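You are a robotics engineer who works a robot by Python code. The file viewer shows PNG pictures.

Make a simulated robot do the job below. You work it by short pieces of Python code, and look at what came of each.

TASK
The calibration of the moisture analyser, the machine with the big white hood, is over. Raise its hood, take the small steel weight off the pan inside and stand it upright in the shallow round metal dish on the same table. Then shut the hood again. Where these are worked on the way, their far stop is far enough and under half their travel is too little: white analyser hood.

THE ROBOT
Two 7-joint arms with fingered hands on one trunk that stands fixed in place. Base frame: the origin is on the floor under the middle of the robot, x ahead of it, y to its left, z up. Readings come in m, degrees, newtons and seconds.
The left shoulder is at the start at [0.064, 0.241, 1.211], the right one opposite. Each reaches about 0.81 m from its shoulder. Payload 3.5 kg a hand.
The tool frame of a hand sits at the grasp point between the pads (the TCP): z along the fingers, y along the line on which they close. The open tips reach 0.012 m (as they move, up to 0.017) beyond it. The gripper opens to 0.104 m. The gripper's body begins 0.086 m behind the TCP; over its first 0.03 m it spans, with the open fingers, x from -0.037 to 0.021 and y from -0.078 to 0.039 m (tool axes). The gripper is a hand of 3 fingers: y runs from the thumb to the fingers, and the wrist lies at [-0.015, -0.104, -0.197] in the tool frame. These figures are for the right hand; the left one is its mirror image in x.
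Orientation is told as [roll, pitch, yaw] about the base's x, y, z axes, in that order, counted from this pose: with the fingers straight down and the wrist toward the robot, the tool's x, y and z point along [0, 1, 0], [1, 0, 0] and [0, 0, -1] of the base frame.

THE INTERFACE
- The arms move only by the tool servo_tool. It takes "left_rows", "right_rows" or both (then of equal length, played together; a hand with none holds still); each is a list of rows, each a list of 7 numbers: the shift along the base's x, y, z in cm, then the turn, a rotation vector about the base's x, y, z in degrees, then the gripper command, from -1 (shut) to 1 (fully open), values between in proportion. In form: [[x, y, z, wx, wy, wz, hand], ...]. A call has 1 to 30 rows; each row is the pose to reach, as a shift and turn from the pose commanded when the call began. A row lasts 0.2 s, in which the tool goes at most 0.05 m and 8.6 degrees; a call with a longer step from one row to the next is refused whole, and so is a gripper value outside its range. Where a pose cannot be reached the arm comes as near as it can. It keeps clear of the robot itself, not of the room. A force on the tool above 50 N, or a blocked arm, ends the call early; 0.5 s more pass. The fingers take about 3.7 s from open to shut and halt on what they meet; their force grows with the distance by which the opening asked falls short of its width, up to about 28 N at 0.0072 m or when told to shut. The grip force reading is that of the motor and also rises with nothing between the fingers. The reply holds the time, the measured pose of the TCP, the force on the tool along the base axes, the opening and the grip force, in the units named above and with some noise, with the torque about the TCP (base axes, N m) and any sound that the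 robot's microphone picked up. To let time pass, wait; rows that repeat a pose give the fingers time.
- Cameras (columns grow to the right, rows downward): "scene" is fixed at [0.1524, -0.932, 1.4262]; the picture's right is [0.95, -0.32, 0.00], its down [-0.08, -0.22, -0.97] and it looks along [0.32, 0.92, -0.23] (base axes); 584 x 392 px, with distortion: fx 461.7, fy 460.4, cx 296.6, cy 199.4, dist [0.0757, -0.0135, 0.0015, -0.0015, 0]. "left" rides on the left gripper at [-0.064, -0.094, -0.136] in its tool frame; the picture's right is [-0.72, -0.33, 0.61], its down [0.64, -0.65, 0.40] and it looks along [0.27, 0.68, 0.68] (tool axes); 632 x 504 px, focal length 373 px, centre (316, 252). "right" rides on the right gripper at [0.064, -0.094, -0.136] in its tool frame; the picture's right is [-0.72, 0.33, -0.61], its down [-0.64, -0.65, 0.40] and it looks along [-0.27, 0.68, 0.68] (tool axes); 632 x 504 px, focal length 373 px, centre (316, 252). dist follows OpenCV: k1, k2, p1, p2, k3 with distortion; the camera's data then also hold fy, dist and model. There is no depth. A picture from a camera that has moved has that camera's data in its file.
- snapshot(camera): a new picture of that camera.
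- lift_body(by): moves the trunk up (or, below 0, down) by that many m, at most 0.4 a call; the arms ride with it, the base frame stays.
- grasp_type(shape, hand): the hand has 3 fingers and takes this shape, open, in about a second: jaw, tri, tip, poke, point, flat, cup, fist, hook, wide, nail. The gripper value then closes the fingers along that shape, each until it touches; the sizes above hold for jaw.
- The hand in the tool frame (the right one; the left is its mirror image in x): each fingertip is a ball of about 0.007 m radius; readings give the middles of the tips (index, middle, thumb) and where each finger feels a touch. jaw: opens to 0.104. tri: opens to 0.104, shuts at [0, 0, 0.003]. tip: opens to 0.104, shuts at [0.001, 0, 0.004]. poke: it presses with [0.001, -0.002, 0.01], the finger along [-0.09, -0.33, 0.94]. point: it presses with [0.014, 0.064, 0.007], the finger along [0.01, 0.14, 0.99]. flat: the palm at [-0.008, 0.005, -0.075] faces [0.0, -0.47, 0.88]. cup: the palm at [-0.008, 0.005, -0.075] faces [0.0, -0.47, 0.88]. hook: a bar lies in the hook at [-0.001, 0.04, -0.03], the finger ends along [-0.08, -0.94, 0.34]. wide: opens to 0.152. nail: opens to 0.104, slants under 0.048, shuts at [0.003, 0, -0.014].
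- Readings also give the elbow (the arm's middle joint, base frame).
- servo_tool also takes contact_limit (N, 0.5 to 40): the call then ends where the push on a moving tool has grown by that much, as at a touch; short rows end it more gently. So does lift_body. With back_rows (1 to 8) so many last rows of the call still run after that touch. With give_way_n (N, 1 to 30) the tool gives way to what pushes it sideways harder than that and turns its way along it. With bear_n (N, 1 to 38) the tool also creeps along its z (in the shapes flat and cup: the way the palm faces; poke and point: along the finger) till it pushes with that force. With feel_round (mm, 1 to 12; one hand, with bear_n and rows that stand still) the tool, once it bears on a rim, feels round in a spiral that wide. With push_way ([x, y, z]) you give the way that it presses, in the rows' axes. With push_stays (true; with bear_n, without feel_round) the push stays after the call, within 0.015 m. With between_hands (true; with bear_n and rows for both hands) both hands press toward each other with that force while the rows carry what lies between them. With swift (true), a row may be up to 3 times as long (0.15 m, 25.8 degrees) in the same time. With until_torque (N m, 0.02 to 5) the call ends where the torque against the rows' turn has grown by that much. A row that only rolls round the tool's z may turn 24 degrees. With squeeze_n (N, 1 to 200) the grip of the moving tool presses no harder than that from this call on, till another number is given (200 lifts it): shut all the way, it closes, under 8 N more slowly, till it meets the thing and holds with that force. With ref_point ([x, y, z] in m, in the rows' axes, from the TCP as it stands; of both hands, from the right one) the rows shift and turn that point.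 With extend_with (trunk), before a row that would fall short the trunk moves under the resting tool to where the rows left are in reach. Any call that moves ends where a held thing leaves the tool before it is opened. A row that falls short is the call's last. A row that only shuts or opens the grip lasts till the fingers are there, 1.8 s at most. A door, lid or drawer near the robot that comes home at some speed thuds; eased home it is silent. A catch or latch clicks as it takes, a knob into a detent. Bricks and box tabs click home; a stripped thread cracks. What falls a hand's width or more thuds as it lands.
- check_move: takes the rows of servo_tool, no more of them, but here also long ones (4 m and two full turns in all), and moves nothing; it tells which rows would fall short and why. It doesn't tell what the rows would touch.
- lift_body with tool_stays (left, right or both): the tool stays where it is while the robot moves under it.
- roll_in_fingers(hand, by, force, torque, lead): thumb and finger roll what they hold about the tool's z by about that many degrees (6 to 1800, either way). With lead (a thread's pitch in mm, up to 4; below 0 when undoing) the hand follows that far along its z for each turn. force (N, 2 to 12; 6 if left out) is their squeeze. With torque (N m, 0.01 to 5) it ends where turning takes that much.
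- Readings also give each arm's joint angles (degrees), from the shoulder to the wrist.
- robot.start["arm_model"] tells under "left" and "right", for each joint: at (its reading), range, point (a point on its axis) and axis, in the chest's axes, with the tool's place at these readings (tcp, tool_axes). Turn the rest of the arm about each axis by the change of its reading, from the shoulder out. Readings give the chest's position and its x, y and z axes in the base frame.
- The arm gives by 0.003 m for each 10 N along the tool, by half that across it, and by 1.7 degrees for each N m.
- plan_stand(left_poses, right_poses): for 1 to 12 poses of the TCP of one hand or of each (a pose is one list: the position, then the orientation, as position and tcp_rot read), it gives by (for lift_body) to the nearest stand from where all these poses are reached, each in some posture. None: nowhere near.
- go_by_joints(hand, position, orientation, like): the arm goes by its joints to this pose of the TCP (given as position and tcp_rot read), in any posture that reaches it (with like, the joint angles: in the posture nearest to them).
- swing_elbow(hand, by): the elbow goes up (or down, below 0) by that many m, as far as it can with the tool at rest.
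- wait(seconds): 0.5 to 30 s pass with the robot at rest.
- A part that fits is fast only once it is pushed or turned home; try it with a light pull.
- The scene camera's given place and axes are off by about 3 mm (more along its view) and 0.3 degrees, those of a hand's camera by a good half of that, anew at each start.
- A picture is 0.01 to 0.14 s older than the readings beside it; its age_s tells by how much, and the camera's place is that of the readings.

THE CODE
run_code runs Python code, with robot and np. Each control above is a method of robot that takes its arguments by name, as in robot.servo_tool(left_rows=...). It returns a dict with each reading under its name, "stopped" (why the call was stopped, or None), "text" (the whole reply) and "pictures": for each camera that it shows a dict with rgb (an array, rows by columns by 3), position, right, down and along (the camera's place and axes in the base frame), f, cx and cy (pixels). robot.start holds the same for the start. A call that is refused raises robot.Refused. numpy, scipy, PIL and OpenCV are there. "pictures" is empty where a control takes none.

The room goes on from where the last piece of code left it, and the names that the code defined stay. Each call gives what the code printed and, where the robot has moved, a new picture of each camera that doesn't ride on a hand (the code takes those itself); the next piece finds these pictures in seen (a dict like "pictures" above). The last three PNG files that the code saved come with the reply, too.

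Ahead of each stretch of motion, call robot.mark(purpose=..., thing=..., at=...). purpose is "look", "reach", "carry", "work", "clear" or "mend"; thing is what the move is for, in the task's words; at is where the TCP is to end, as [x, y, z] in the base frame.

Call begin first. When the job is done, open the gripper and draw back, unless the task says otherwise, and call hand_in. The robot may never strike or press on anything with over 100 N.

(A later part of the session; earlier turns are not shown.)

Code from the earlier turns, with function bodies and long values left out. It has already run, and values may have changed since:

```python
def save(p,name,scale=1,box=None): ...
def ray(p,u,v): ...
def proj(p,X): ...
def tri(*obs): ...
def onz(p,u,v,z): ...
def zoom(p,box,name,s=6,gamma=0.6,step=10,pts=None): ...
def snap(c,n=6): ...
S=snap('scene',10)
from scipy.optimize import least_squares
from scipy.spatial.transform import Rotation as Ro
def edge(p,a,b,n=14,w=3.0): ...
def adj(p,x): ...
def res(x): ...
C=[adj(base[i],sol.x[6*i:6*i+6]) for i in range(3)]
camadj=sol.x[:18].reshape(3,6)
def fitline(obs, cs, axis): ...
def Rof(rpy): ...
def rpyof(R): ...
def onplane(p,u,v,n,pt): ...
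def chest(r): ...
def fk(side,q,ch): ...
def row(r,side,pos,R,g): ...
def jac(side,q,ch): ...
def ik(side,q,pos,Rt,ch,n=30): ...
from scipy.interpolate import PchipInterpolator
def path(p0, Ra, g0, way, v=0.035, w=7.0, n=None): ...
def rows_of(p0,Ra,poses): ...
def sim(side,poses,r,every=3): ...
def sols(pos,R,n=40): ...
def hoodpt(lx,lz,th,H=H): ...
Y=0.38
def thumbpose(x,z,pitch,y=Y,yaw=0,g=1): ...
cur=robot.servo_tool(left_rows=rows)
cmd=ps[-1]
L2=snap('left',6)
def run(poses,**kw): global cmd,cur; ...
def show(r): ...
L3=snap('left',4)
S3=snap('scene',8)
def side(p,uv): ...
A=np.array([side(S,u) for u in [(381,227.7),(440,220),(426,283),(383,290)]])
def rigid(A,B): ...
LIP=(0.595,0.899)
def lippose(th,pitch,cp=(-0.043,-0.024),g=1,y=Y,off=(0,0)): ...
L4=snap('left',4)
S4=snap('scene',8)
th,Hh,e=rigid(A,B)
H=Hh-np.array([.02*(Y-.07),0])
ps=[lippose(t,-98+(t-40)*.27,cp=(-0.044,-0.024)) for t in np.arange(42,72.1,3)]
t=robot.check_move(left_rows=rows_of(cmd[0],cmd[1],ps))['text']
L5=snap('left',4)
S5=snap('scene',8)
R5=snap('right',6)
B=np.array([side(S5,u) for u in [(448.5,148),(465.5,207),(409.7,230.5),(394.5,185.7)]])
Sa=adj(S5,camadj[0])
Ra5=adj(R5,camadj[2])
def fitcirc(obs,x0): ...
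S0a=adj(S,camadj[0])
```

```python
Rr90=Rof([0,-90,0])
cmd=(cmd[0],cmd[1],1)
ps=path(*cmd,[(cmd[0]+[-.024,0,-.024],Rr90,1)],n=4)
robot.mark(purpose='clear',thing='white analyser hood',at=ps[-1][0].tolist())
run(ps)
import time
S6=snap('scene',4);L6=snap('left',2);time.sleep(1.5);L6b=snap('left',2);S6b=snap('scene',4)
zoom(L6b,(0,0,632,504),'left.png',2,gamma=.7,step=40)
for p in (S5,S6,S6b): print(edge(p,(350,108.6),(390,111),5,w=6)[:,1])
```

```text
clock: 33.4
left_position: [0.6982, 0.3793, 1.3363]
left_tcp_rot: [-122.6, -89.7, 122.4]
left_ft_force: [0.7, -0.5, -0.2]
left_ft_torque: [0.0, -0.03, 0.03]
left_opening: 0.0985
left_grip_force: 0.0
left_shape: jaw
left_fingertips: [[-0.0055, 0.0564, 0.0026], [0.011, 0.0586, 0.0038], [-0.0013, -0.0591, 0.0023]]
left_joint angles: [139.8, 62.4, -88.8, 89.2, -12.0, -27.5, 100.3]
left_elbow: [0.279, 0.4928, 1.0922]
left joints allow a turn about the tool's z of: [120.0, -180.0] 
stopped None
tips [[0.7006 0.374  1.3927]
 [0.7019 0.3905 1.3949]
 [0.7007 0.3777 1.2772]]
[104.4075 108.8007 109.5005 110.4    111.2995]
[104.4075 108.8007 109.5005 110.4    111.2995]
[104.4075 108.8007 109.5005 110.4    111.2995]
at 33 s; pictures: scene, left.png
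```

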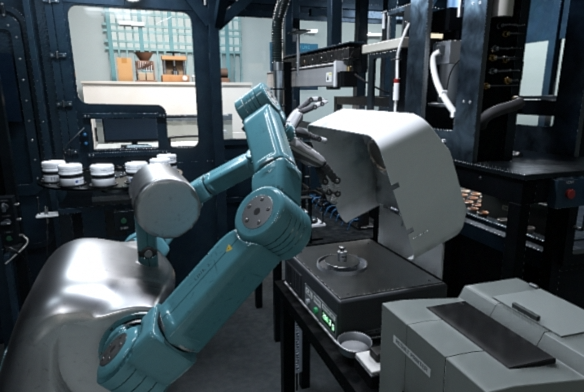

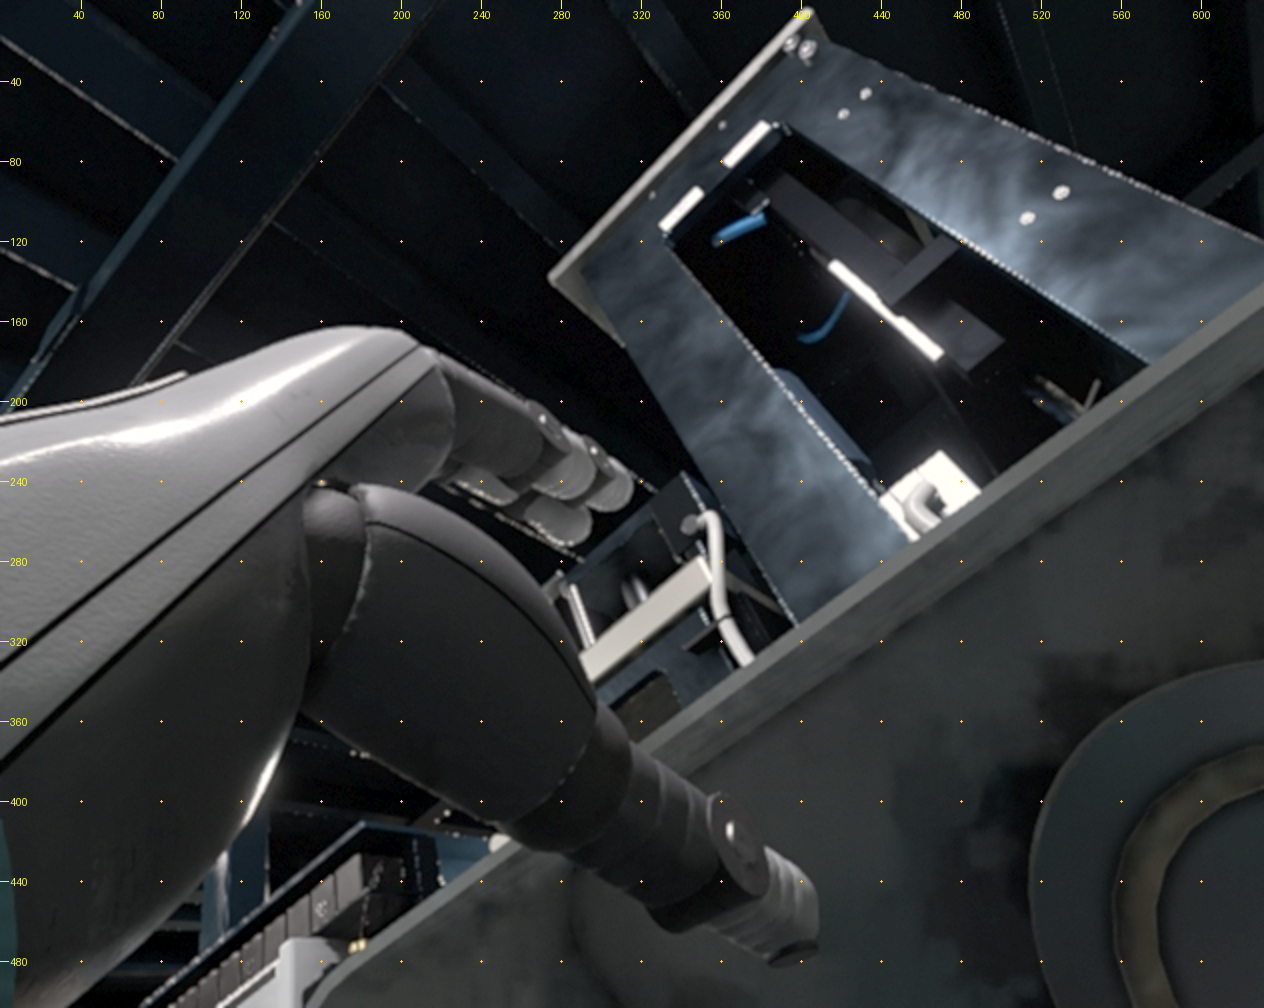

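```python
outl=np.array([(0.066,0.011),(0.074,-0.03),(0.04,-0.085),(0,-.12),(-0.03,-0.145),(-0.045,-0.175),(-.06,-.22),(-.104,-.25),(-.06,.01)])
def lipclear(ps,lip=(0.70,1.316)):
    return [round(float(min(np.linalg.norm((p+R@np.array([0,y,z]))[[0,2]]-lip) for y,z in outl)),3) for p,R,g in ps]
Rd=Rof([0,0,0])
way=[(np.array([.645,.372,1.28]),Rof([0,-82,0]),1),(np.array([.665,.335,1.13]),Rof([0,-45,0]),.6),(np.array([.728,.303,.99]),Rd,.12)]
ps=path(*cmd,way);print(len(ps),lipclear(ps))
t=robot.check_move(left_rows=rows_of(cmd[0],cmd[1],ps+[(np.array([.732,.302,.937]),Rd,0),(np.array([.65,.05,.95]),Rof([0,0,-12]),0),(np.array([.651,.036,.795]),Rd,0)]))['text'];print(t)
assert t.startswith('every') and min(lipclear(ps))>.02
robot.mark(purpose='reach',thing='small steel weight',at=ps[-1][0].tolist())
run(ps)
L7=snap('left',6);S7=snap('scene',4);R7=snap('right',4)
W=np.array([.732,.304])
def ring(c,z,r,n=16): return [[c[0]+r*np.cos(a),c[1]+r*np.sin(a),z] for a in np.linspace(0,2*np.pi,n,endpoint=False)]
zoom(L7,(250,250,560,504),'left.png',4,gamma=.6,step=20,pts=ring(W,.909,.0145)+ring(W,.94,.0145)+ring(W,.955,.0105))
zoom(R7,(0,0,632,504),'right.png',2,gamma=.7,step=40)
```

```text
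18 [0.051, 0.062, 0.05, 0.034, 0.028, 0.045, 0.059, 0.075, 0.097, 0.121, 0.131, 0.143, 0.158, 0.158, 0.138, 0.121, 0.112, 0.107]
every row is in reach
left fingertips at the last pose, as now bent (base frame): [[0.707, 0.03, 0.793], [0.709, 0.047, 0.792], [0.591, 0.034, 0.794]]
clock: 37.5
left_position: [0.726, 0.3028, 0.9912]
left_tcp_rot: [-0.1, 0.1, 0.3]
left_ft_force: [-0.5, -1.0, 0.3]
left_ft_torque: [0.02, -0.01, 0.01]
left_opening: 0.0545
left_grip_force: 0.0
left_shape: jaw
left_fingertips: [[-0.0062, 0.0348, 0.004], [0.0106, 0.035, 0.0037], [0.0004, -0.0338, 0.0026]]
left_joint angles: [137.4, 37.8, -105.5, 63.2, 93.2, -68.5, 26.1]
left_elbow: [0.3652, 0.4037, 1.1239]
left joints allow a turn about the tool's z of: [40.0, -70.0] 
stopped None
tips [[0.7608 0.2968 0.9872]
 [0.7609 0.3136 0.9874]
 [0.6922 0.303  0.9887]]
at 38 s; pictures: scene, left.png, right.png
```

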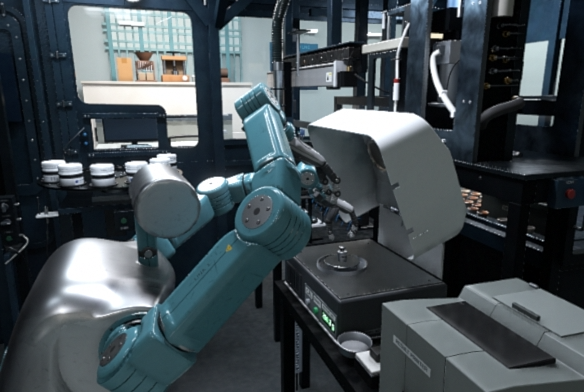

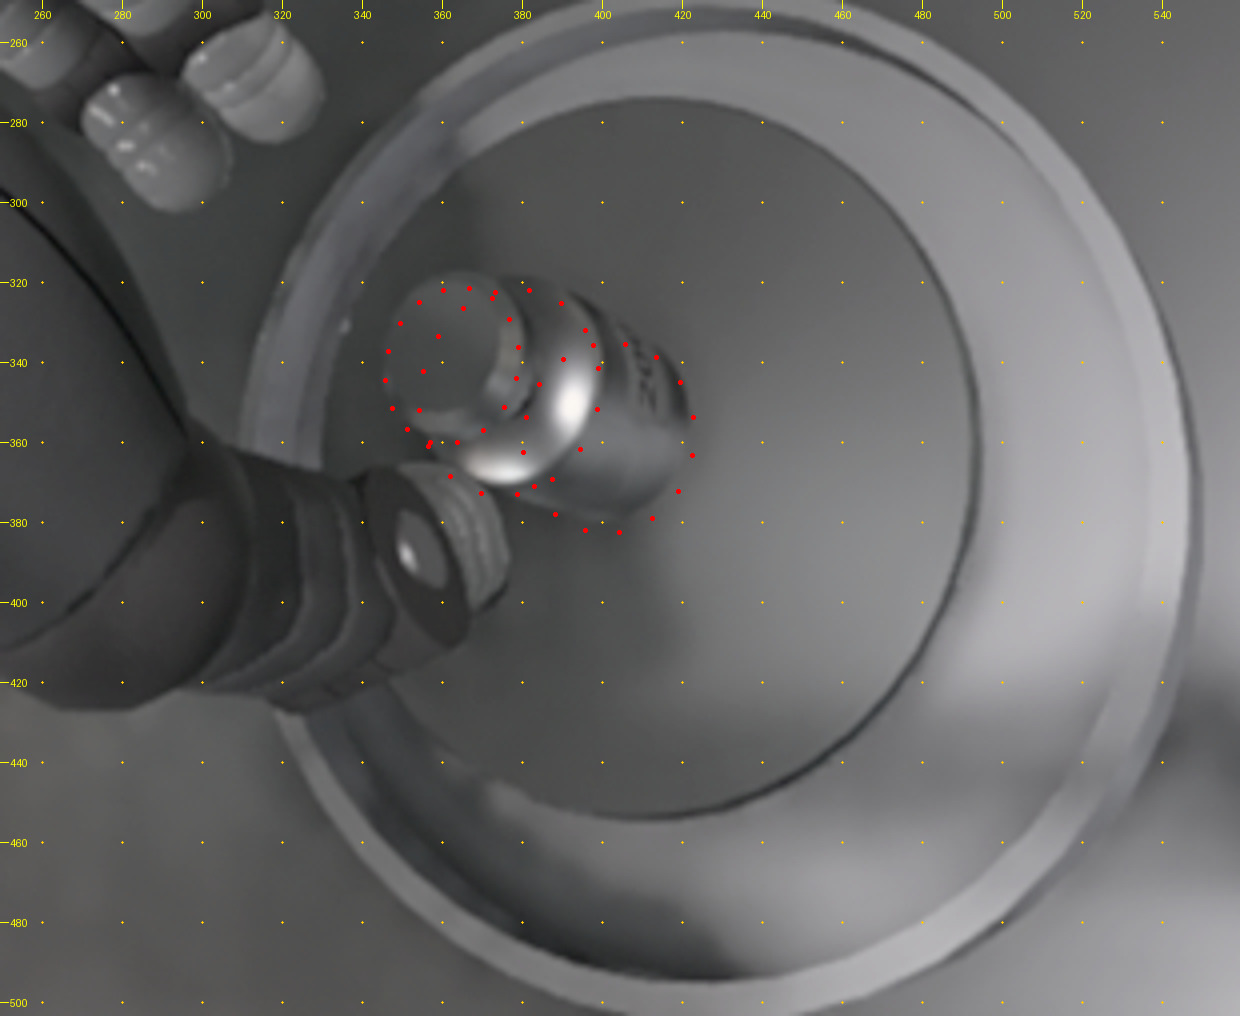

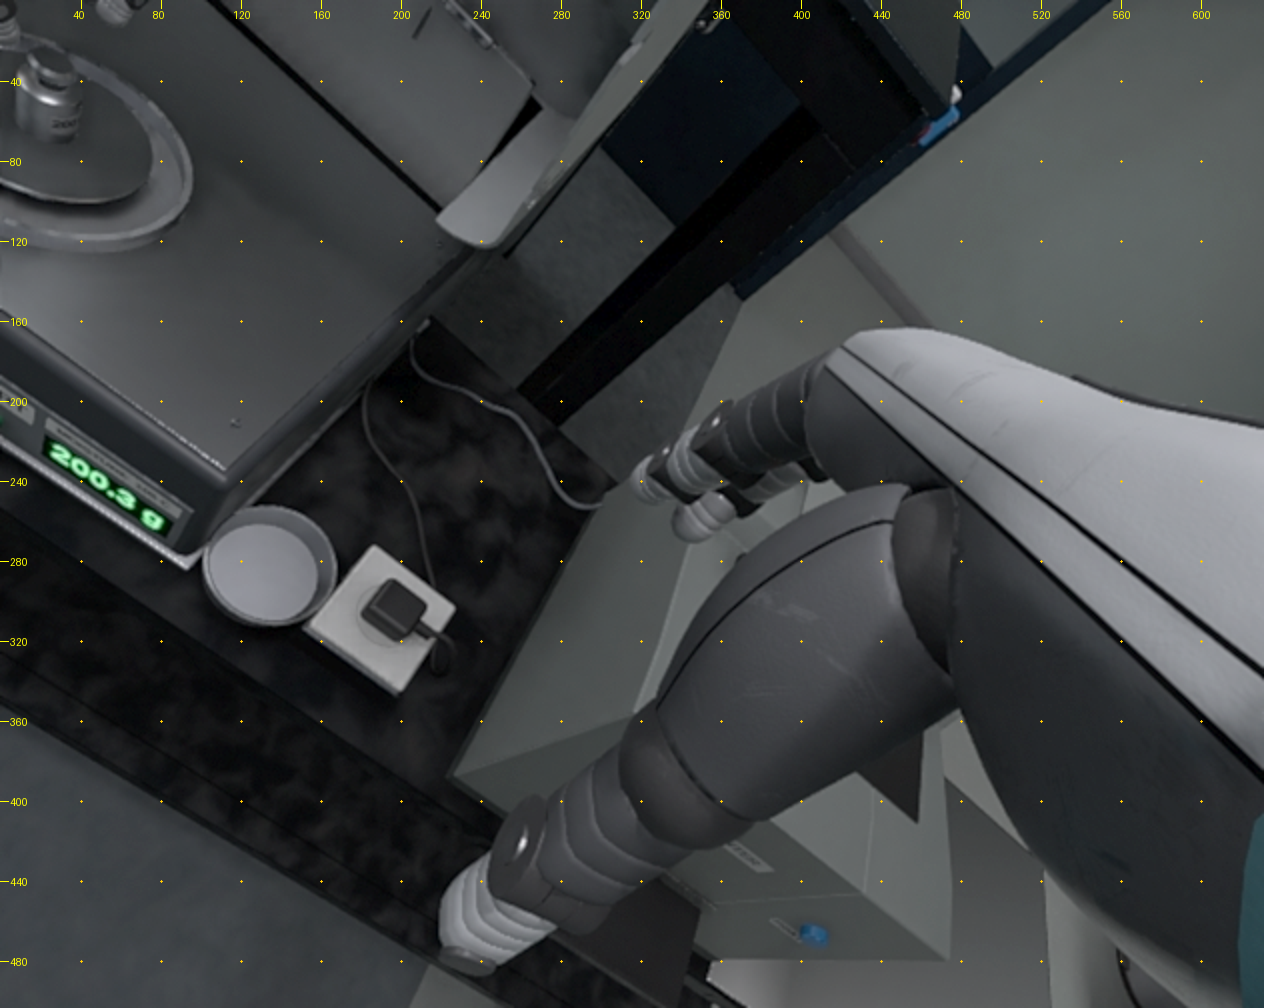

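```python
def sync(g,n=6):
    global cmd
    rs=[robot.snapshot(camera='left') for i in range(n)]
    if 'left_position' in rs[0]:
        p=np.mean([r['left_position'] for r in rs],0);R=Ro.from_matrix([Rof(r['left_tcp_rot']) for r in rs]).mean().as_matrix()
    else: p=np.array(cur['left_position']);R=Rof(cur['left_tcp_rot'])
    print('sync',p-cmd[0],Ro.from_matrix(R@cmd[1].T).as_rotvec(degrees=True));cmd=(p,R,g)
sync(.12)
print(tri((L7,362.5,337.5),(Ra5,25.3,31.3),(L2,574.3,364.5)),onz(L7,362.5,337.5,.9555))
G=np.array([.7328,.3018,.9345])
ps=path(*cmd,[(G+[0,0,.025],Rd,.05),(G,Rd,-.05)],n=5)
robot.mark(purpose='reach',thing='small steel weight',at=G.tolist())
run(ps+[(G,Rd,-1),(G,Rd,-1)],squeeze_n=12)
L8=snap('left',4);R8=snap('right',4);S8=snap('scene',4)
zoom(L8,(200,200,510,454),'left.png',4,gamma=.6,step=20)
zoom(R8,(0,0,110,130),'a.png',7,gamma=.55)
zoom(S8,(310,215,375,280),'b.png',12,gamma=.6,step=5)
```

```text
sync [-0.002  -0.0002  0.0012] [-0.1003  0.0997  0.3001]
(array([0.7322, 0.3038, 0.9555]), [[-0.9, 2.3], [1.1, 0.2], [0.6, -0.2]]) [0.733  0.3028 0.9555]
clock: 40.9
left_position: [0.7336, 0.3025, 0.9364]
left_tcp_rot: [-0.1, -0.1, -0.3]
left_ft_force: [-1.2, -0.2, -0.2]
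left_mean force: [-0.48, 0.07, 0.12]
left_ft_torque: [0.0, -0.01, 0.0]
left_opening: 0.023
left_grip_force: 8.2
left_shape: jaw
left_fingertips: [[-0.0057, 0.0152, 0.0039], [0.011, 0.0145, 0.0027], [-0.0001, -0.0222, 0.0043]]
left_touch: [[-0.0047, 0.0117, 0.0044], [0.0092, 0.0101, 0.0036], [0.0006, -0.0184, 0.0031]]
left_joint angles: [133.6, 39.9, -108.9, 68.0, 91.0, -61.3, 29.3]
left_elbow: [0.3701, 0.4123, 1.1025]
left joints allow a turn about the tool's z of: [50.0, -80.0] 
stopped None
tips [[0.7488 0.2967 0.9325]
 [0.7482 0.3134 0.9337]
 [0.7114 0.3025 0.9321]]
at 41 s; pictures: scene, left.png, a.png, b.png
```

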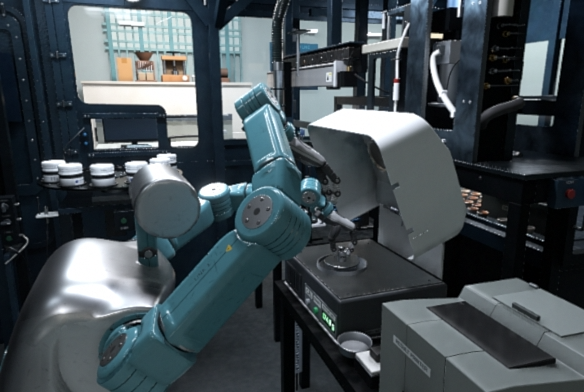

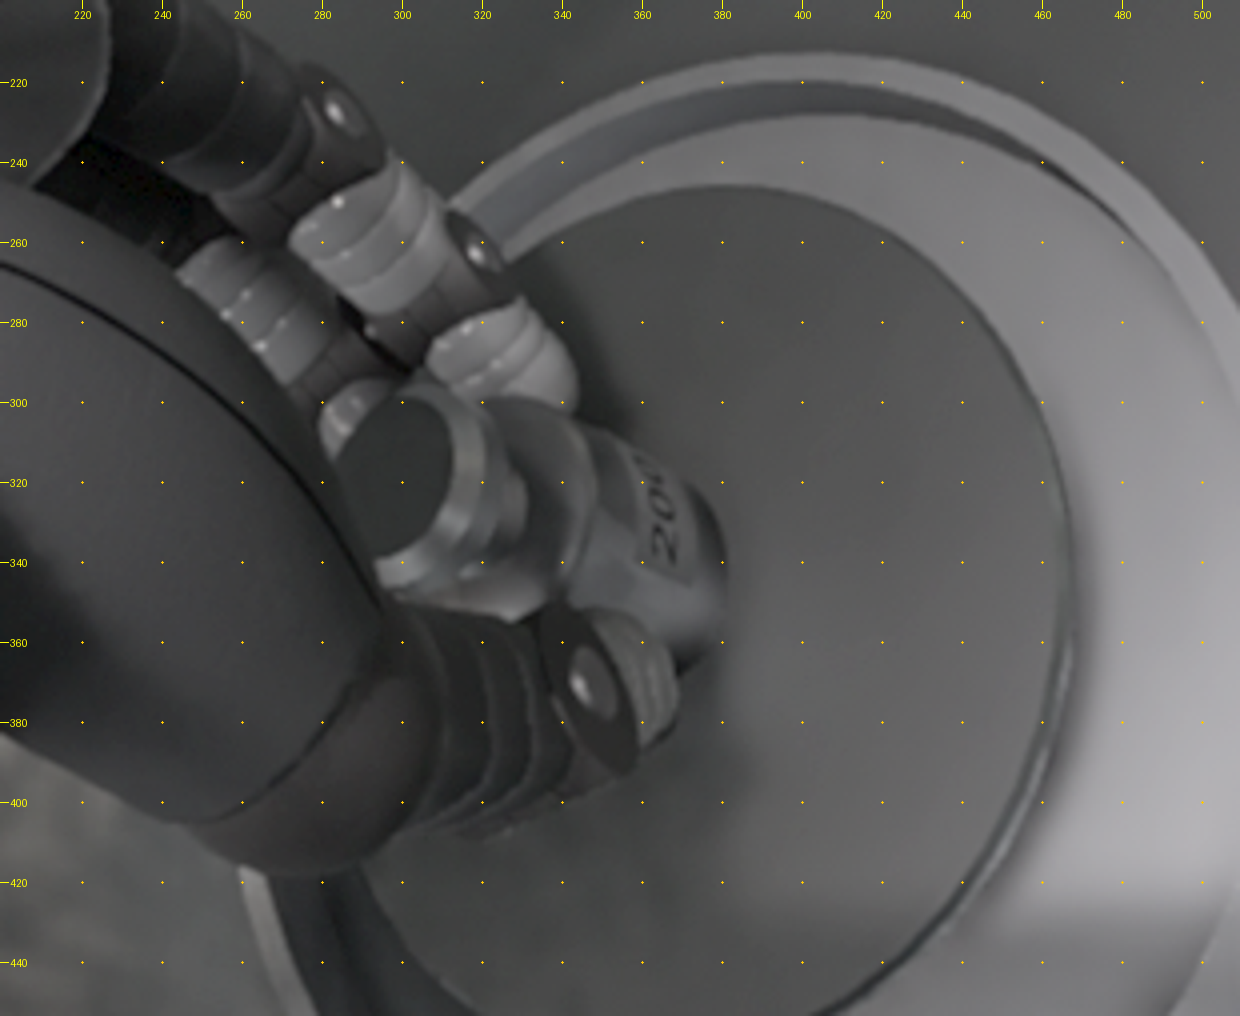

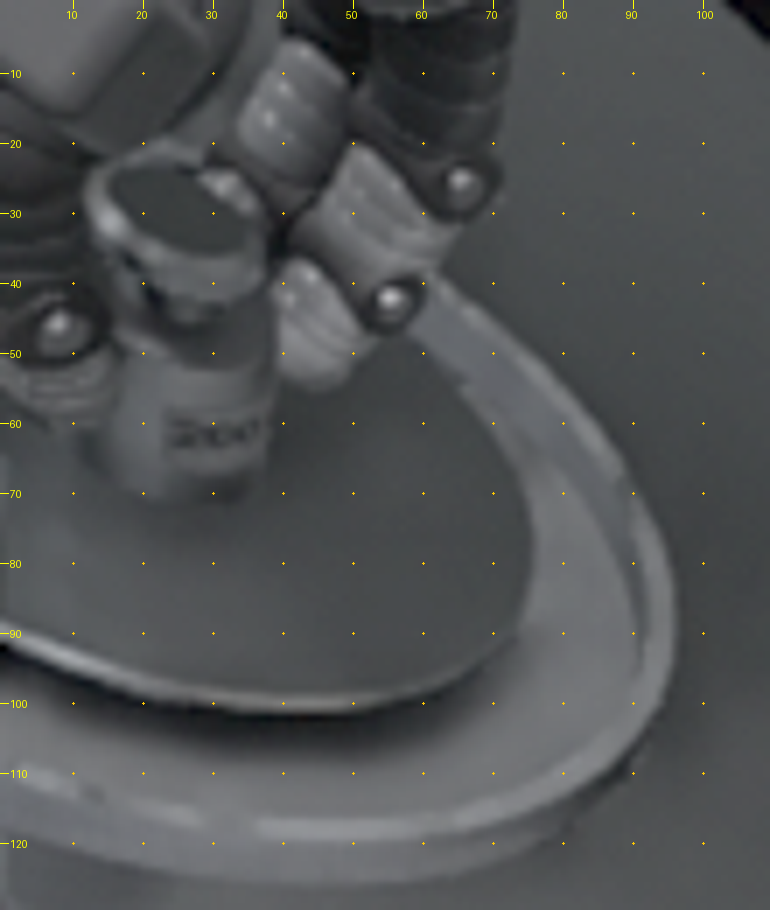

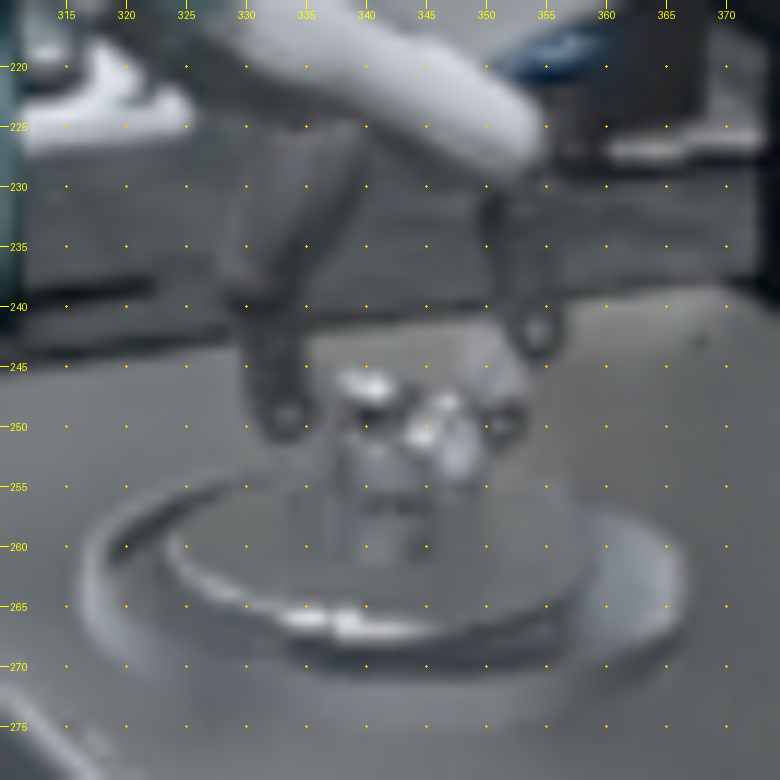

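```python
cmd=(cmd[0]+[.0006,.0004,.001],cmd[1],-1)
way=[(np.array([.731,.300,.962]),Rd,-1),(np.array([.685,.17,.962]),Rof([0,0,-9]),-1),(np.array([.655,.052,.952]),Rof([0,0,-10]),-1),(np.array([.653,.034,.915]),Rof([0,0,-3]),-1),(np.array([.653,.034,.865]),Rof([0,0,3]),-1)]
ps=path(*cmd,way,v=.027);print(len(ps));print(np.array([p for p,R,g in ps]))
t=robot.check_move(left_rows=rows_of(cmd[0],cmd[1],ps+[(np.array([.653,.036,.79]),Rof([0,0,5]),-1)]))['text'];print(t)
assert t.startswith('every')
robot.mark(purpose='carry',thing='small steel weight',at=[.653,.036,.797])
run(ps)
L9=snap('left',4);R9=snap('right',4);S9=snap('scene',4)
D=np.array([.651,.041])
zoom(L9,(0,0,632,504),'left.png',2,gamma=.6,step=20,pts=ring(D,.792,.046,24)+ring(D,.771,.0373,24))
zoom(R9,(0,60,300,360),'a.png',3,gamma=.55,step=20)
zoom(S9,(290,230,410,370),'b.png',7,gamma=.6)
```

```text
18
[[0.7327 0.3018 0.9487]
 [0.7306 0.2995 0.962 ]
 [0.7258 0.2897 0.962 ]
 [0.7185 0.2711 0.962 ]
 [0.7098 0.2467 0.962 ]
 [0.7006 0.2194 0.962 ]
 [0.6918 0.1924 0.962 ]
 [0.6845 0.1685 0.962 ]
 [0.6778 0.1451 0.9616]
 [0.6708 0.1202 0.9606]
 [0.6644 0.0958 0.9589]
 [0.6591 0.0738 0.9564]
 [0.6556 0.0561 0.9531]
 [0.6539 0.0425 0.9421]
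 [0.653  0.0341 0.9173]
 [0.653  0.034  0.8953]
 [0.653  0.034  0.8757]
 [0.653  0.034  0.865 ]]
every row is in reach
left fingertips at the last pose, as now bent (base frame): [[0.669, 0.03, 0.785], [0.667, 0.047, 0.786], [0.63, 0.033, 0.786]]
clock: 44.9
left_position: [0.6499, 0.0323, 0.8631]
left_tcp_rot: [-0.2, 0.1, 3.1]
left_ft_force: [0.1, -0.4, -1.7]
left_ft_torque: [0.0, 0.0, -0.02]
left_opening: 0.0226
left_grip_force: 12.1
left_shape: jaw
left_fingertips: [[-0.0057, 0.0152, 0.0039], [0.0119, 0.0136, 0.003], [-0.0001, -0.0222, 0.0043]]
left_touch: [[-0.0039, 0.0109, 0.0035], [0.009, 0.0104, 0.0025], [-0.0002, -0.0174, 0.0034]]
left_joint angles: [133.0, 12.9, -112.8, 87.6, 76.8, -66.1, 82.9]
left_elbow: [0.4157, 0.2836, 1.1198]
left joints allow a turn about the tool's z of: [110.0, -80.0] 
stopped None
tips [[0.6654 0.0274 0.8592]
 [0.6628 0.0449 0.86  ]
 [0.6277 0.031  0.8588]]
at 45 s; pictures: scene, left.png, a.png, b.png
```

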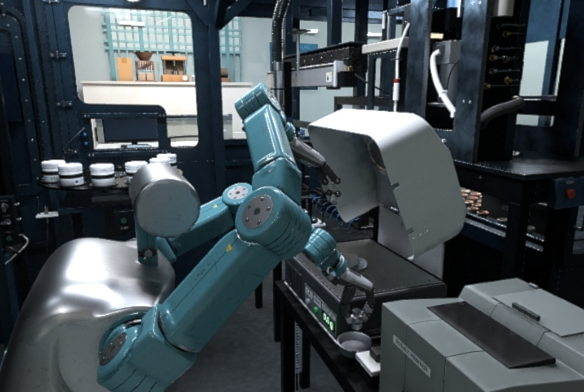

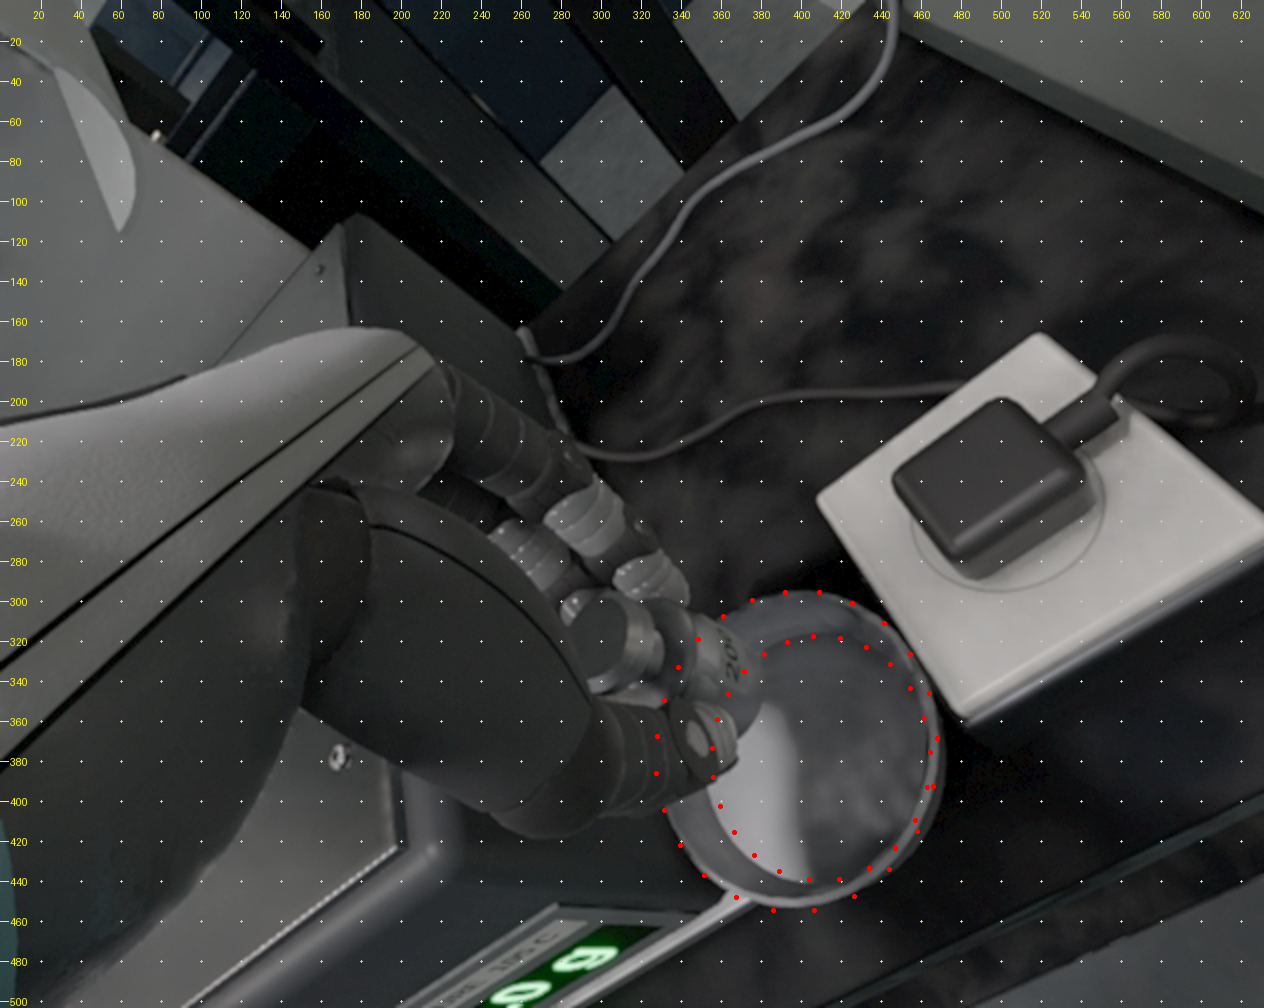

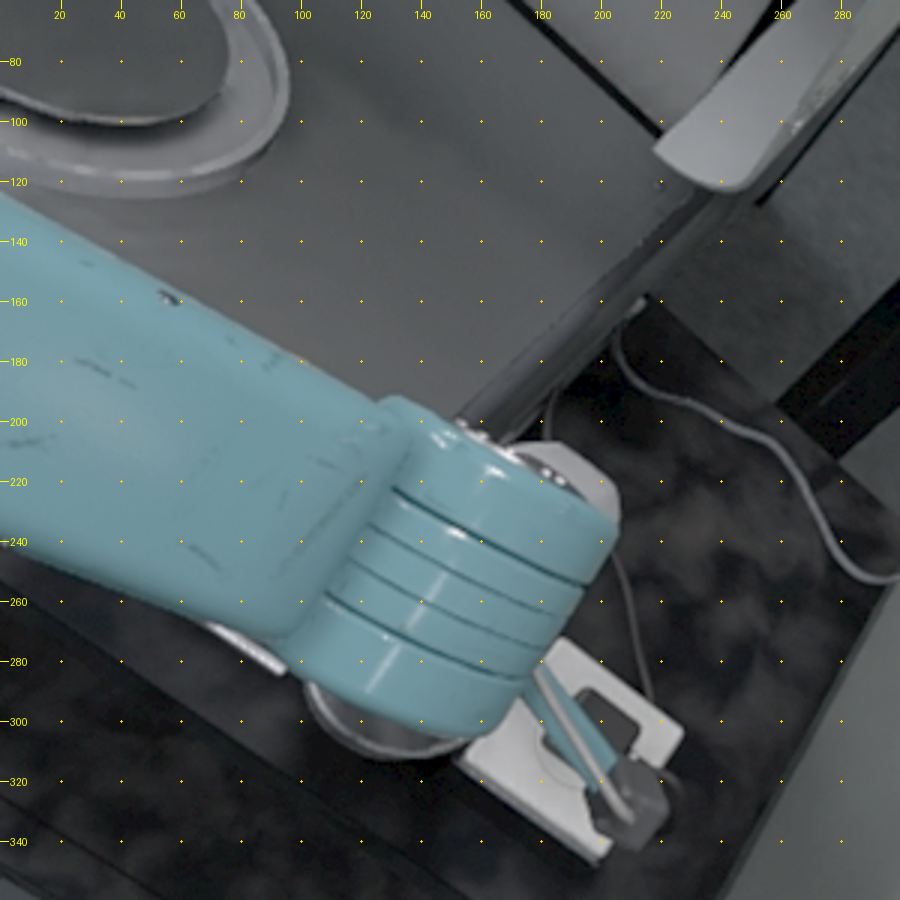

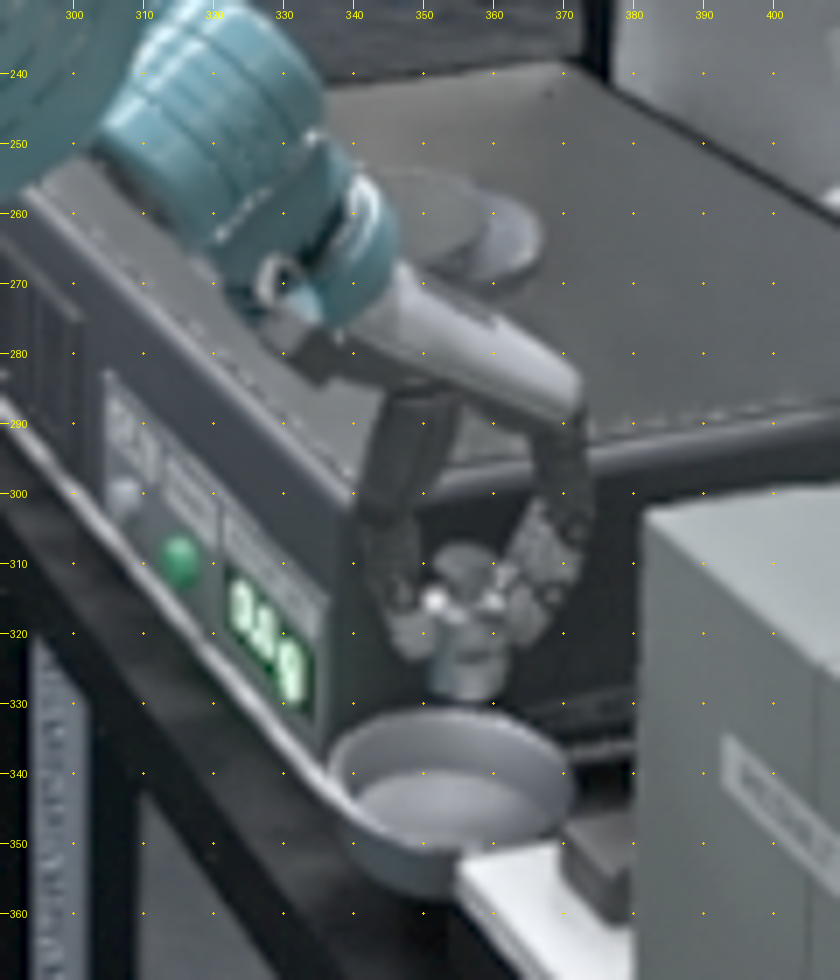

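```python
sync(-1,1)
Rp=Rof([0,0,4])
ps=[(np.array([.654,.0355,z]),Rp,-1) for z in (.835,.812,.806,.802,.799,.796,.793,.790,.787,.784)]
robot.mark(purpose='carry',thing='small steel weight',at=[.654,.0355,.797])
run(ps,contact_limit=2.5)
L10=snap('left',4);S10=snap('scene',4)
zoom(L10,(200,180,510,454),'left.png',4,gamma=.6,step=20)
zoom(S10,(310,270,400,370),'b.png',9,gamma=.6)
```

```text
sync [-0.0031 -0.0017 -0.0019] [-0.205   0.0892  0.1002]
clock: 48.5
left_position: [0.657, 0.0354, 0.799]
left_tcp_rot: [0.2, -0.1, 4.1]
left_ft_force: [0.2, -1.0, -1.8]
left_ft_torque: [0.03, -0.01, 0.01]
left_opening: 0.0224
left_grip_force: 11.8
left_shape: jaw
left_fingertips: [[-0.0057, 0.0152, 0.0039], [0.0108, 0.013, 0.004], [-0.0001, -0.0222, 0.0043]]
left_touch: [[-0.0039, 0.0115, 0.0029], [0.0089, 0.0101, 0.003], [-0.0004, -0.0175, 0.0027]]
left_joint angles: [127.3, 11.6, -116.9, 87.6, 69.7, -62.8, 89.1]
left_elbow: [0.4274, 0.2743, 1.0876]
left joints allow a turn about the tool's z of: [110.0, -80.0]
stopped in row 7 (left hand): the force on the tool changed by as much as was asked; the commanded pose now lies on the row's line, as far along as the tool got 
stopped stopped in row 7 (left hand): the force on the tool changed by as much as was asked; the commanded pose now lies on the row's line, as far along as the tool got
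tips [[0.6726 0.0308 0.7951]
 [0.6692 0.0471 0.7951]
 [0.6349 0.0337 0.7947]]
at 49 s; pictures: scene, left.png, b.png
```

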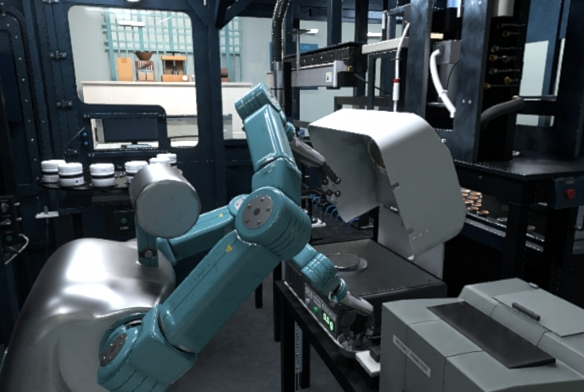

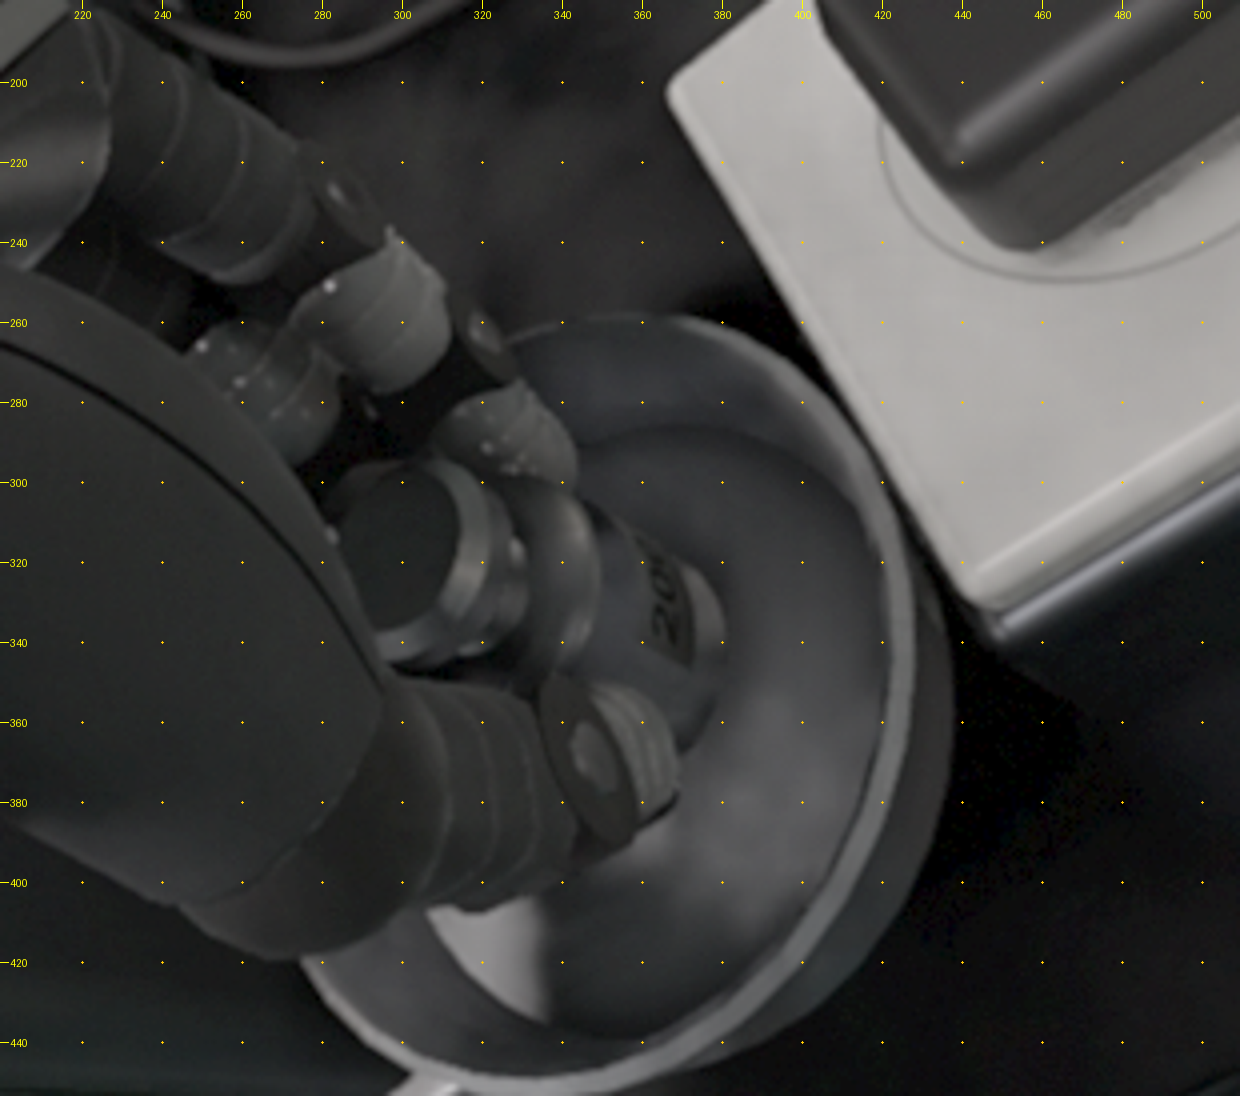

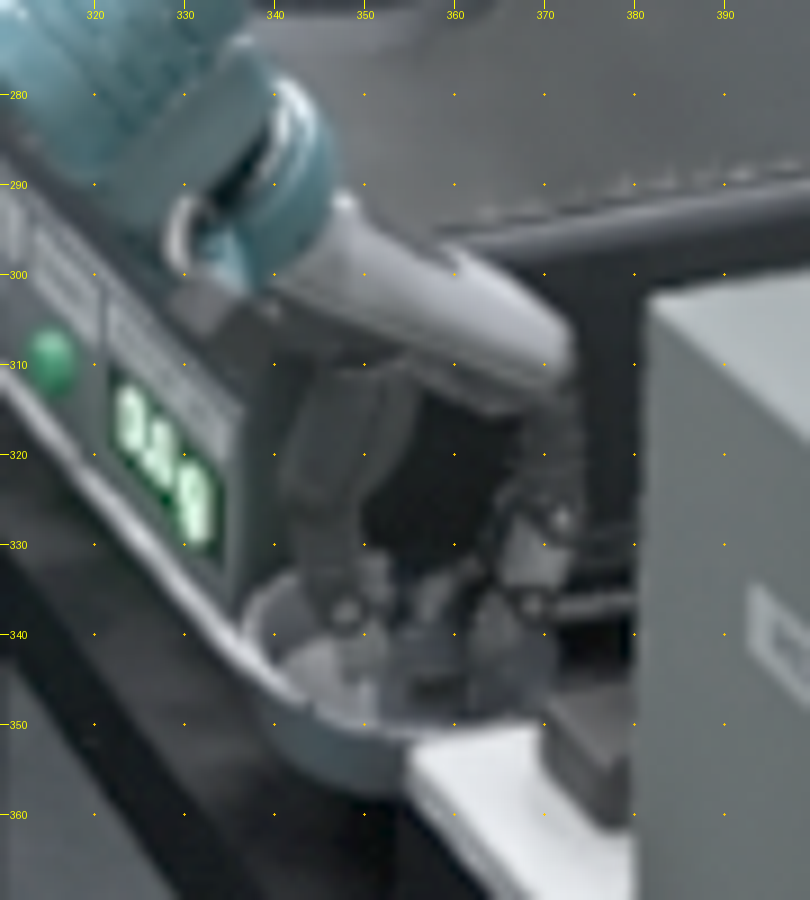

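```python
print('floor',fitcirc([(L10,[(348,290),(372,285.5),(400,294),(417,314),(356,439),(330,432),(308,410)]),(L9,[(405,318),(430,323),(402,441),(375,428),(358,403)]),(Ra5,[(104.5,280),(112,266.5),(128,261.8),(145,266),(155,275.5),(158.5,288),(152,303),(137,309.3),(120,305.5),(108,293.5)]),(S0a,[(340.5,345),(346,341),(354,339.8),(363,341.8),(368.3,346)])],[.649,.04,.77,.04]))
pz=cmd[0]+[0,0,-.0012]
run([(pz,cmd[1],-1)]*2)
```

```text
floor (array([0.6512, 0.0412, 0.7716, 0.038 ]), np.float64(2.442612984453303))
clock: 49.0
left_position: [0.6573, 0.0354, 0.7985]
left_tcp_rot: [0.2, -0.2, 4.1]
left_ft_force: [-0.1, 0.0, 0.7]
left_ft_torque: [0.01, 0.0, -0.02]
left_opening: 0.0224
left_grip_force: 12.4
left_shape: jaw
left_fingertips: [[-0.0057, 0.0152, 0.0039], [0.0108, 0.013, 0.004], [-0.0001, -0.0222, 0.0043]]
left_touch: [[-0.0048, 0.0112, 0.0029], [0.0092, 0.0108, 0.0046], [-0.0004, -0.0181, 0.0027]]
left_joint angles: [127.2, 11.6, -116.9, 87.6, 69.6, -62.7, 89.2]
left_elbow: [0.4274, 0.2743, 1.0876]
left joints allow a turn about the tool's z of: [110.0, -80.0] 
stopped None
tips [[0.6729 0.0308 0.7946]
 [0.6695 0.0471 0.7946]
 [0.6352 0.0337 0.7941]]
at 49 s; pictures: scene
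```

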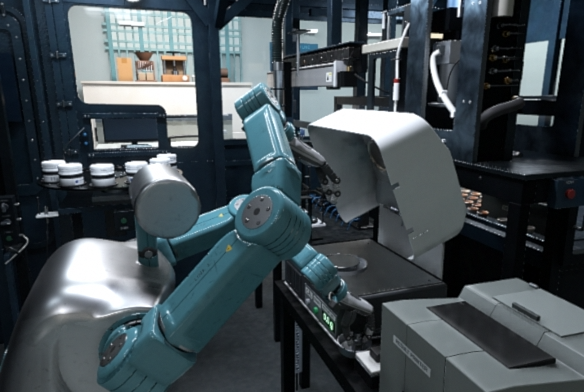

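```python
e5=edge(L5,(380,358.5),(620,184),w=4);e6=edge(L6b,(360,343),(620,149),w=4)
print(e5[[0,-1]],e6[[0,-1]])
es=edge(S5,(335,129),(362,134),8,w=3)
print('open lip',fitline([(0,e5),(1,e6),(2,es)],[L5,L6b,Sa],1))
for nm,p,uvs,x in [('9.5',L3,[(400,321),(600,169)],.5755),('41',L4,[(400,374),(600,239)],.5965),('66',L5,e5[[1,-2]],.697),('66b',L6b,e6[[1,-2]],.697)]:
    print(nm,[onplane(p,*uv,[1,.02,0],[x,.38,0]) for uv in uvs])
Q=np.array([(0.595,0.899),(0.5755,0.964),(0.5965,1.172),(0.697,1.318)])
s=least_squares(lambda x:np.linalg.norm(Q-x[:2],axis=1)-x[2],[.96,1.03,.39]);print(s.x,s.fun)
def pinch(th,pitch,g,up=.018,y=.33,back=0):
    l=hoodpt(LIP[0]+.002,LIP[1]+up,th,H);R=Rof([0,pitch,1.0])
    return (np.array([l[0]-.02*(y-.38),y,l[1]])-R[:,2]*back,R,g)
pit=PchipInterpolator([0,15,30,50,66],[-120,-121,-120,-112,-102])
up=[(cmd[0]+[0,0,.07],cmd[1],-.17),(np.array([.635,.075,.94]),Rof([0,-14,-8]),-.17),(np.array([.61,.24,1.04]),Rof([0,-42,-12]),-.17),(np.array([.62,.32,1.20]),Rof([0,-80,-3]),-.17),pinch(66,-102,-.17,back=.05)]
ps=path(cmd[0],cmd[1],-.17,up);print(len(ps),lipclear(ps))
arc=[pinch(t,float(pit(t)),-1) for t in (66,45,30,15,0)]
q=sim('left',ps+arc,cur,1)
print(robot.check_move(left_rows=rows_of(cmd[0],cmd[1],ps[1::2]+arc))['text'])
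```

```text
[[378.2946 356.1545]
 [619.3531 183.1103]] [[358.8039 341.397 ]
 [619.8804 148.8397]]
open lip (array([ 0.6961, -0.0274,  1.3169]), np.float64(0.000536273243251788))
9.5 [array([0.5763, 0.3407, 0.9645]), array([0.5776, 0.2757, 0.966 ])]
41 [array([0.597 , 0.3563, 1.1702]), array([0.5984, 0.2848, 1.1695])]
66 [array([0.6976, 0.3488, 1.318 ]), array([0.699 , 0.2778, 1.3178])]
66b [array([0.6974, 0.3589, 1.3188]), array([0.6994, 0.2602, 1.3182])]
[0.9519 1.0334 0.3819] [-0.0006  0.0008 -0.0004  0.0002]
23 [0.293, 0.27, 0.246, 0.236, 0.24, 0.249, 0.258, 0.258, 0.248, 0.24, 0.231, 0.217, 0.197, 0.175, 0.154, 0.135, 0.115, 0.091, 0.073, 0.059, 0.056, 0.064, 0.07]
0 [0.657 0.035 0.813] [ 128.   12. -116.   87.   71.  -63.   88.] 0.0 el [0.43 0.28 1.09] wr [0.55 0.04 1.01]
1 [0.657 0.035 0.84 ] [ 131.   12. -114.   87.   74.  -65.   85.] 0.0 el [0.42 0.28 1.11] wr [0.55 0.04 1.04]
2 [0.657 0.035 0.869] [ 134.   13. -113.   86.   77.  -67.   82.] 0.0 el [0.42 0.28 1.12] wr [0.55 0.04 1.07]
3 [0.652 0.042 0.895] [ 137.   16. -112.   91.   76.  -66.   81.] 0.0 el [0.41 0.3  1.14] wr [0.54 0.06 1.09]
4 [0.643 0.058 0.919] [ 140.   23. -112.  100.   71.  -63.   81.] 0.0 el [0.39 0.33 1.15] wr [0.51 0.08 1.1 ]
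5 [0.635 0.076 0.941] [ 143.   29. -112.  108.   65.  -61.   83.] 0.0 el [0.37 0.36 1.15] wr [0.49 0.11 1.11]
6 [0.629 0.097 0.959] [ 146.   34. -113.  114.   60.  -60.   84.] 0.0 el [0.36 0.39 1.16] wr [0.47 0.14 1.11]
7 [0.624 0.124 0.974] [ 148.   41. -114.  119.   56.  -59.   83.] 0.0 el [0.34 0.42 1.15] wr [0.46 0.17 1.12]
8 [0.619 0.154 0.989] [ 149.   49. -114.  124.   52.  -57.   82.] 0.0 el [0.31 0.45 1.14] wr [0.44 0.2  1.12]
9 [0.615 0.184 1.003] [ 151.   56. -115.  127.   48.  -54.   79.] 0.0 el [0.29 0.48 1.12] wr [0.43 0.24 1.12]
10 [0.612 0.212 1.018] [ 152.   64. -115.  129.   45.  -51.   76.] 0.0 el [0.26 0.5  1.11] wr [0.42 0.27 1.12]
11 [0.61  0.235 1.035] [ 153.   69. -115.  130.   42.  -48.   74.] 0.0 el [0.24 0.51 1.09] wr [0.41 0.29 1.12]
12 [0.61  0.252 1.055] [ 154.   73. -115.  130.   37.  -46.   74.] 0.0 el [0.22 0.52 1.08] wr [0.4  0.31 1.12]
13 [0.611 0.269 1.078] [ 154.   77. -114.  131.   32.  -44.   75.] 0.0 el [0.21 0.53 1.07] wr [0.4  0.32 1.12]
14 [0.612 0.284 1.102] [ 153.   79. -112.  130.   25.  -43.   78.] 0.0 el [0.21 0.53 1.06] wr [0.39 0.33 1.12]
15 [0.614 0.297 1.128] [ 153.   80. -111.  130.   17.  -42.   83.] 0.0 el [0.2  0.53 1.05] wr [0.39 0.34 1.12]
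16 [0.616 0.308 1.155] [ 151.   80. -109.  129.    9.  -43.   89.] 0.0 el [0.2  0.53 1.05] wr [0.4  0.34 1.13]
17 [0.618 0.317 1.182] [ 150.   79. -108.  127.   -0.  -44.   95.] 0.0 el [0.21 0.53 1.06] wr [0.4  0.35 1.13]
18 [0.621 0.321 1.209] [ 149.   77. -107.  125.   -8.  -45.  101.] 0.0 el [0.21 0.53 1.06] wr [0.41 0.35 1.13]
19 [0.629 0.325 1.237] [ 147.   75. -105.  121.  -17.  -47.  106.] 0.0 el [0.23 0.52 1.07] wr [0.43 0.35 1.14]
20 [0.641 0.328 1.266] [ 145.   71. -104.  115.  -25.  -48.  112.] 0.0 el [0.24 0.52 1.08] wr [0.45 0.34 1.15]
21 [0.653 0.329 1.292] [ 143.   67. -102.  109.  -32.  -49.  117.] 0.0 el [0.26 0.51 1.08] wr [0.47 0.34 1.16]
22 [0.659 0.329 1.305] [ 142.   65. -102.  106.  -35.  -50.  120.] 0.0 el [0.27 0.5  1.09] wr [0.49 0.34 1.16]
23 [0.708 0.33  1.316] [ 140.   57. -101.   92.  -40.  -47.  126.] 0.0 el [0.3  0.48 1.1 ] wr [0.54 0.34 1.17]
24 [0.623 0.33  1.206] [ 124.   70. -104.  114.  -64.  -72.  132.] 0.0 el [0.27 0.51 1.03] wr [0.49 0.34 1.03]
25 [0.589 0.33  1.113] [ 112.   70. -110.  116.  -80.  -90.  135.] 0.0 el [0.26 0.52 1.  ] wr [0.47 0.34 0.92]
26 [0.581 0.33  1.015] [ 100.   64. -115.  108.  -88. -105.  137.] 0.0 el [0.29 0.5  0.97] wr [0.47 0.34 0.82]
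27 [0.598 0.33  0.917] [  88.   53. -116.   89.  -88. -115.  144.] 0.0002 el [0.32 0.47 0.92] wr [0.48 0.34 0.73]
every row is in reach
left fingertips at the last pose, as now bent (base frame): [[0.594, 0.325, 0.932], [0.595, 0.342, 0.931], [0.613, 0.331, 0.899]]
at 49 s; pictures: scene
```

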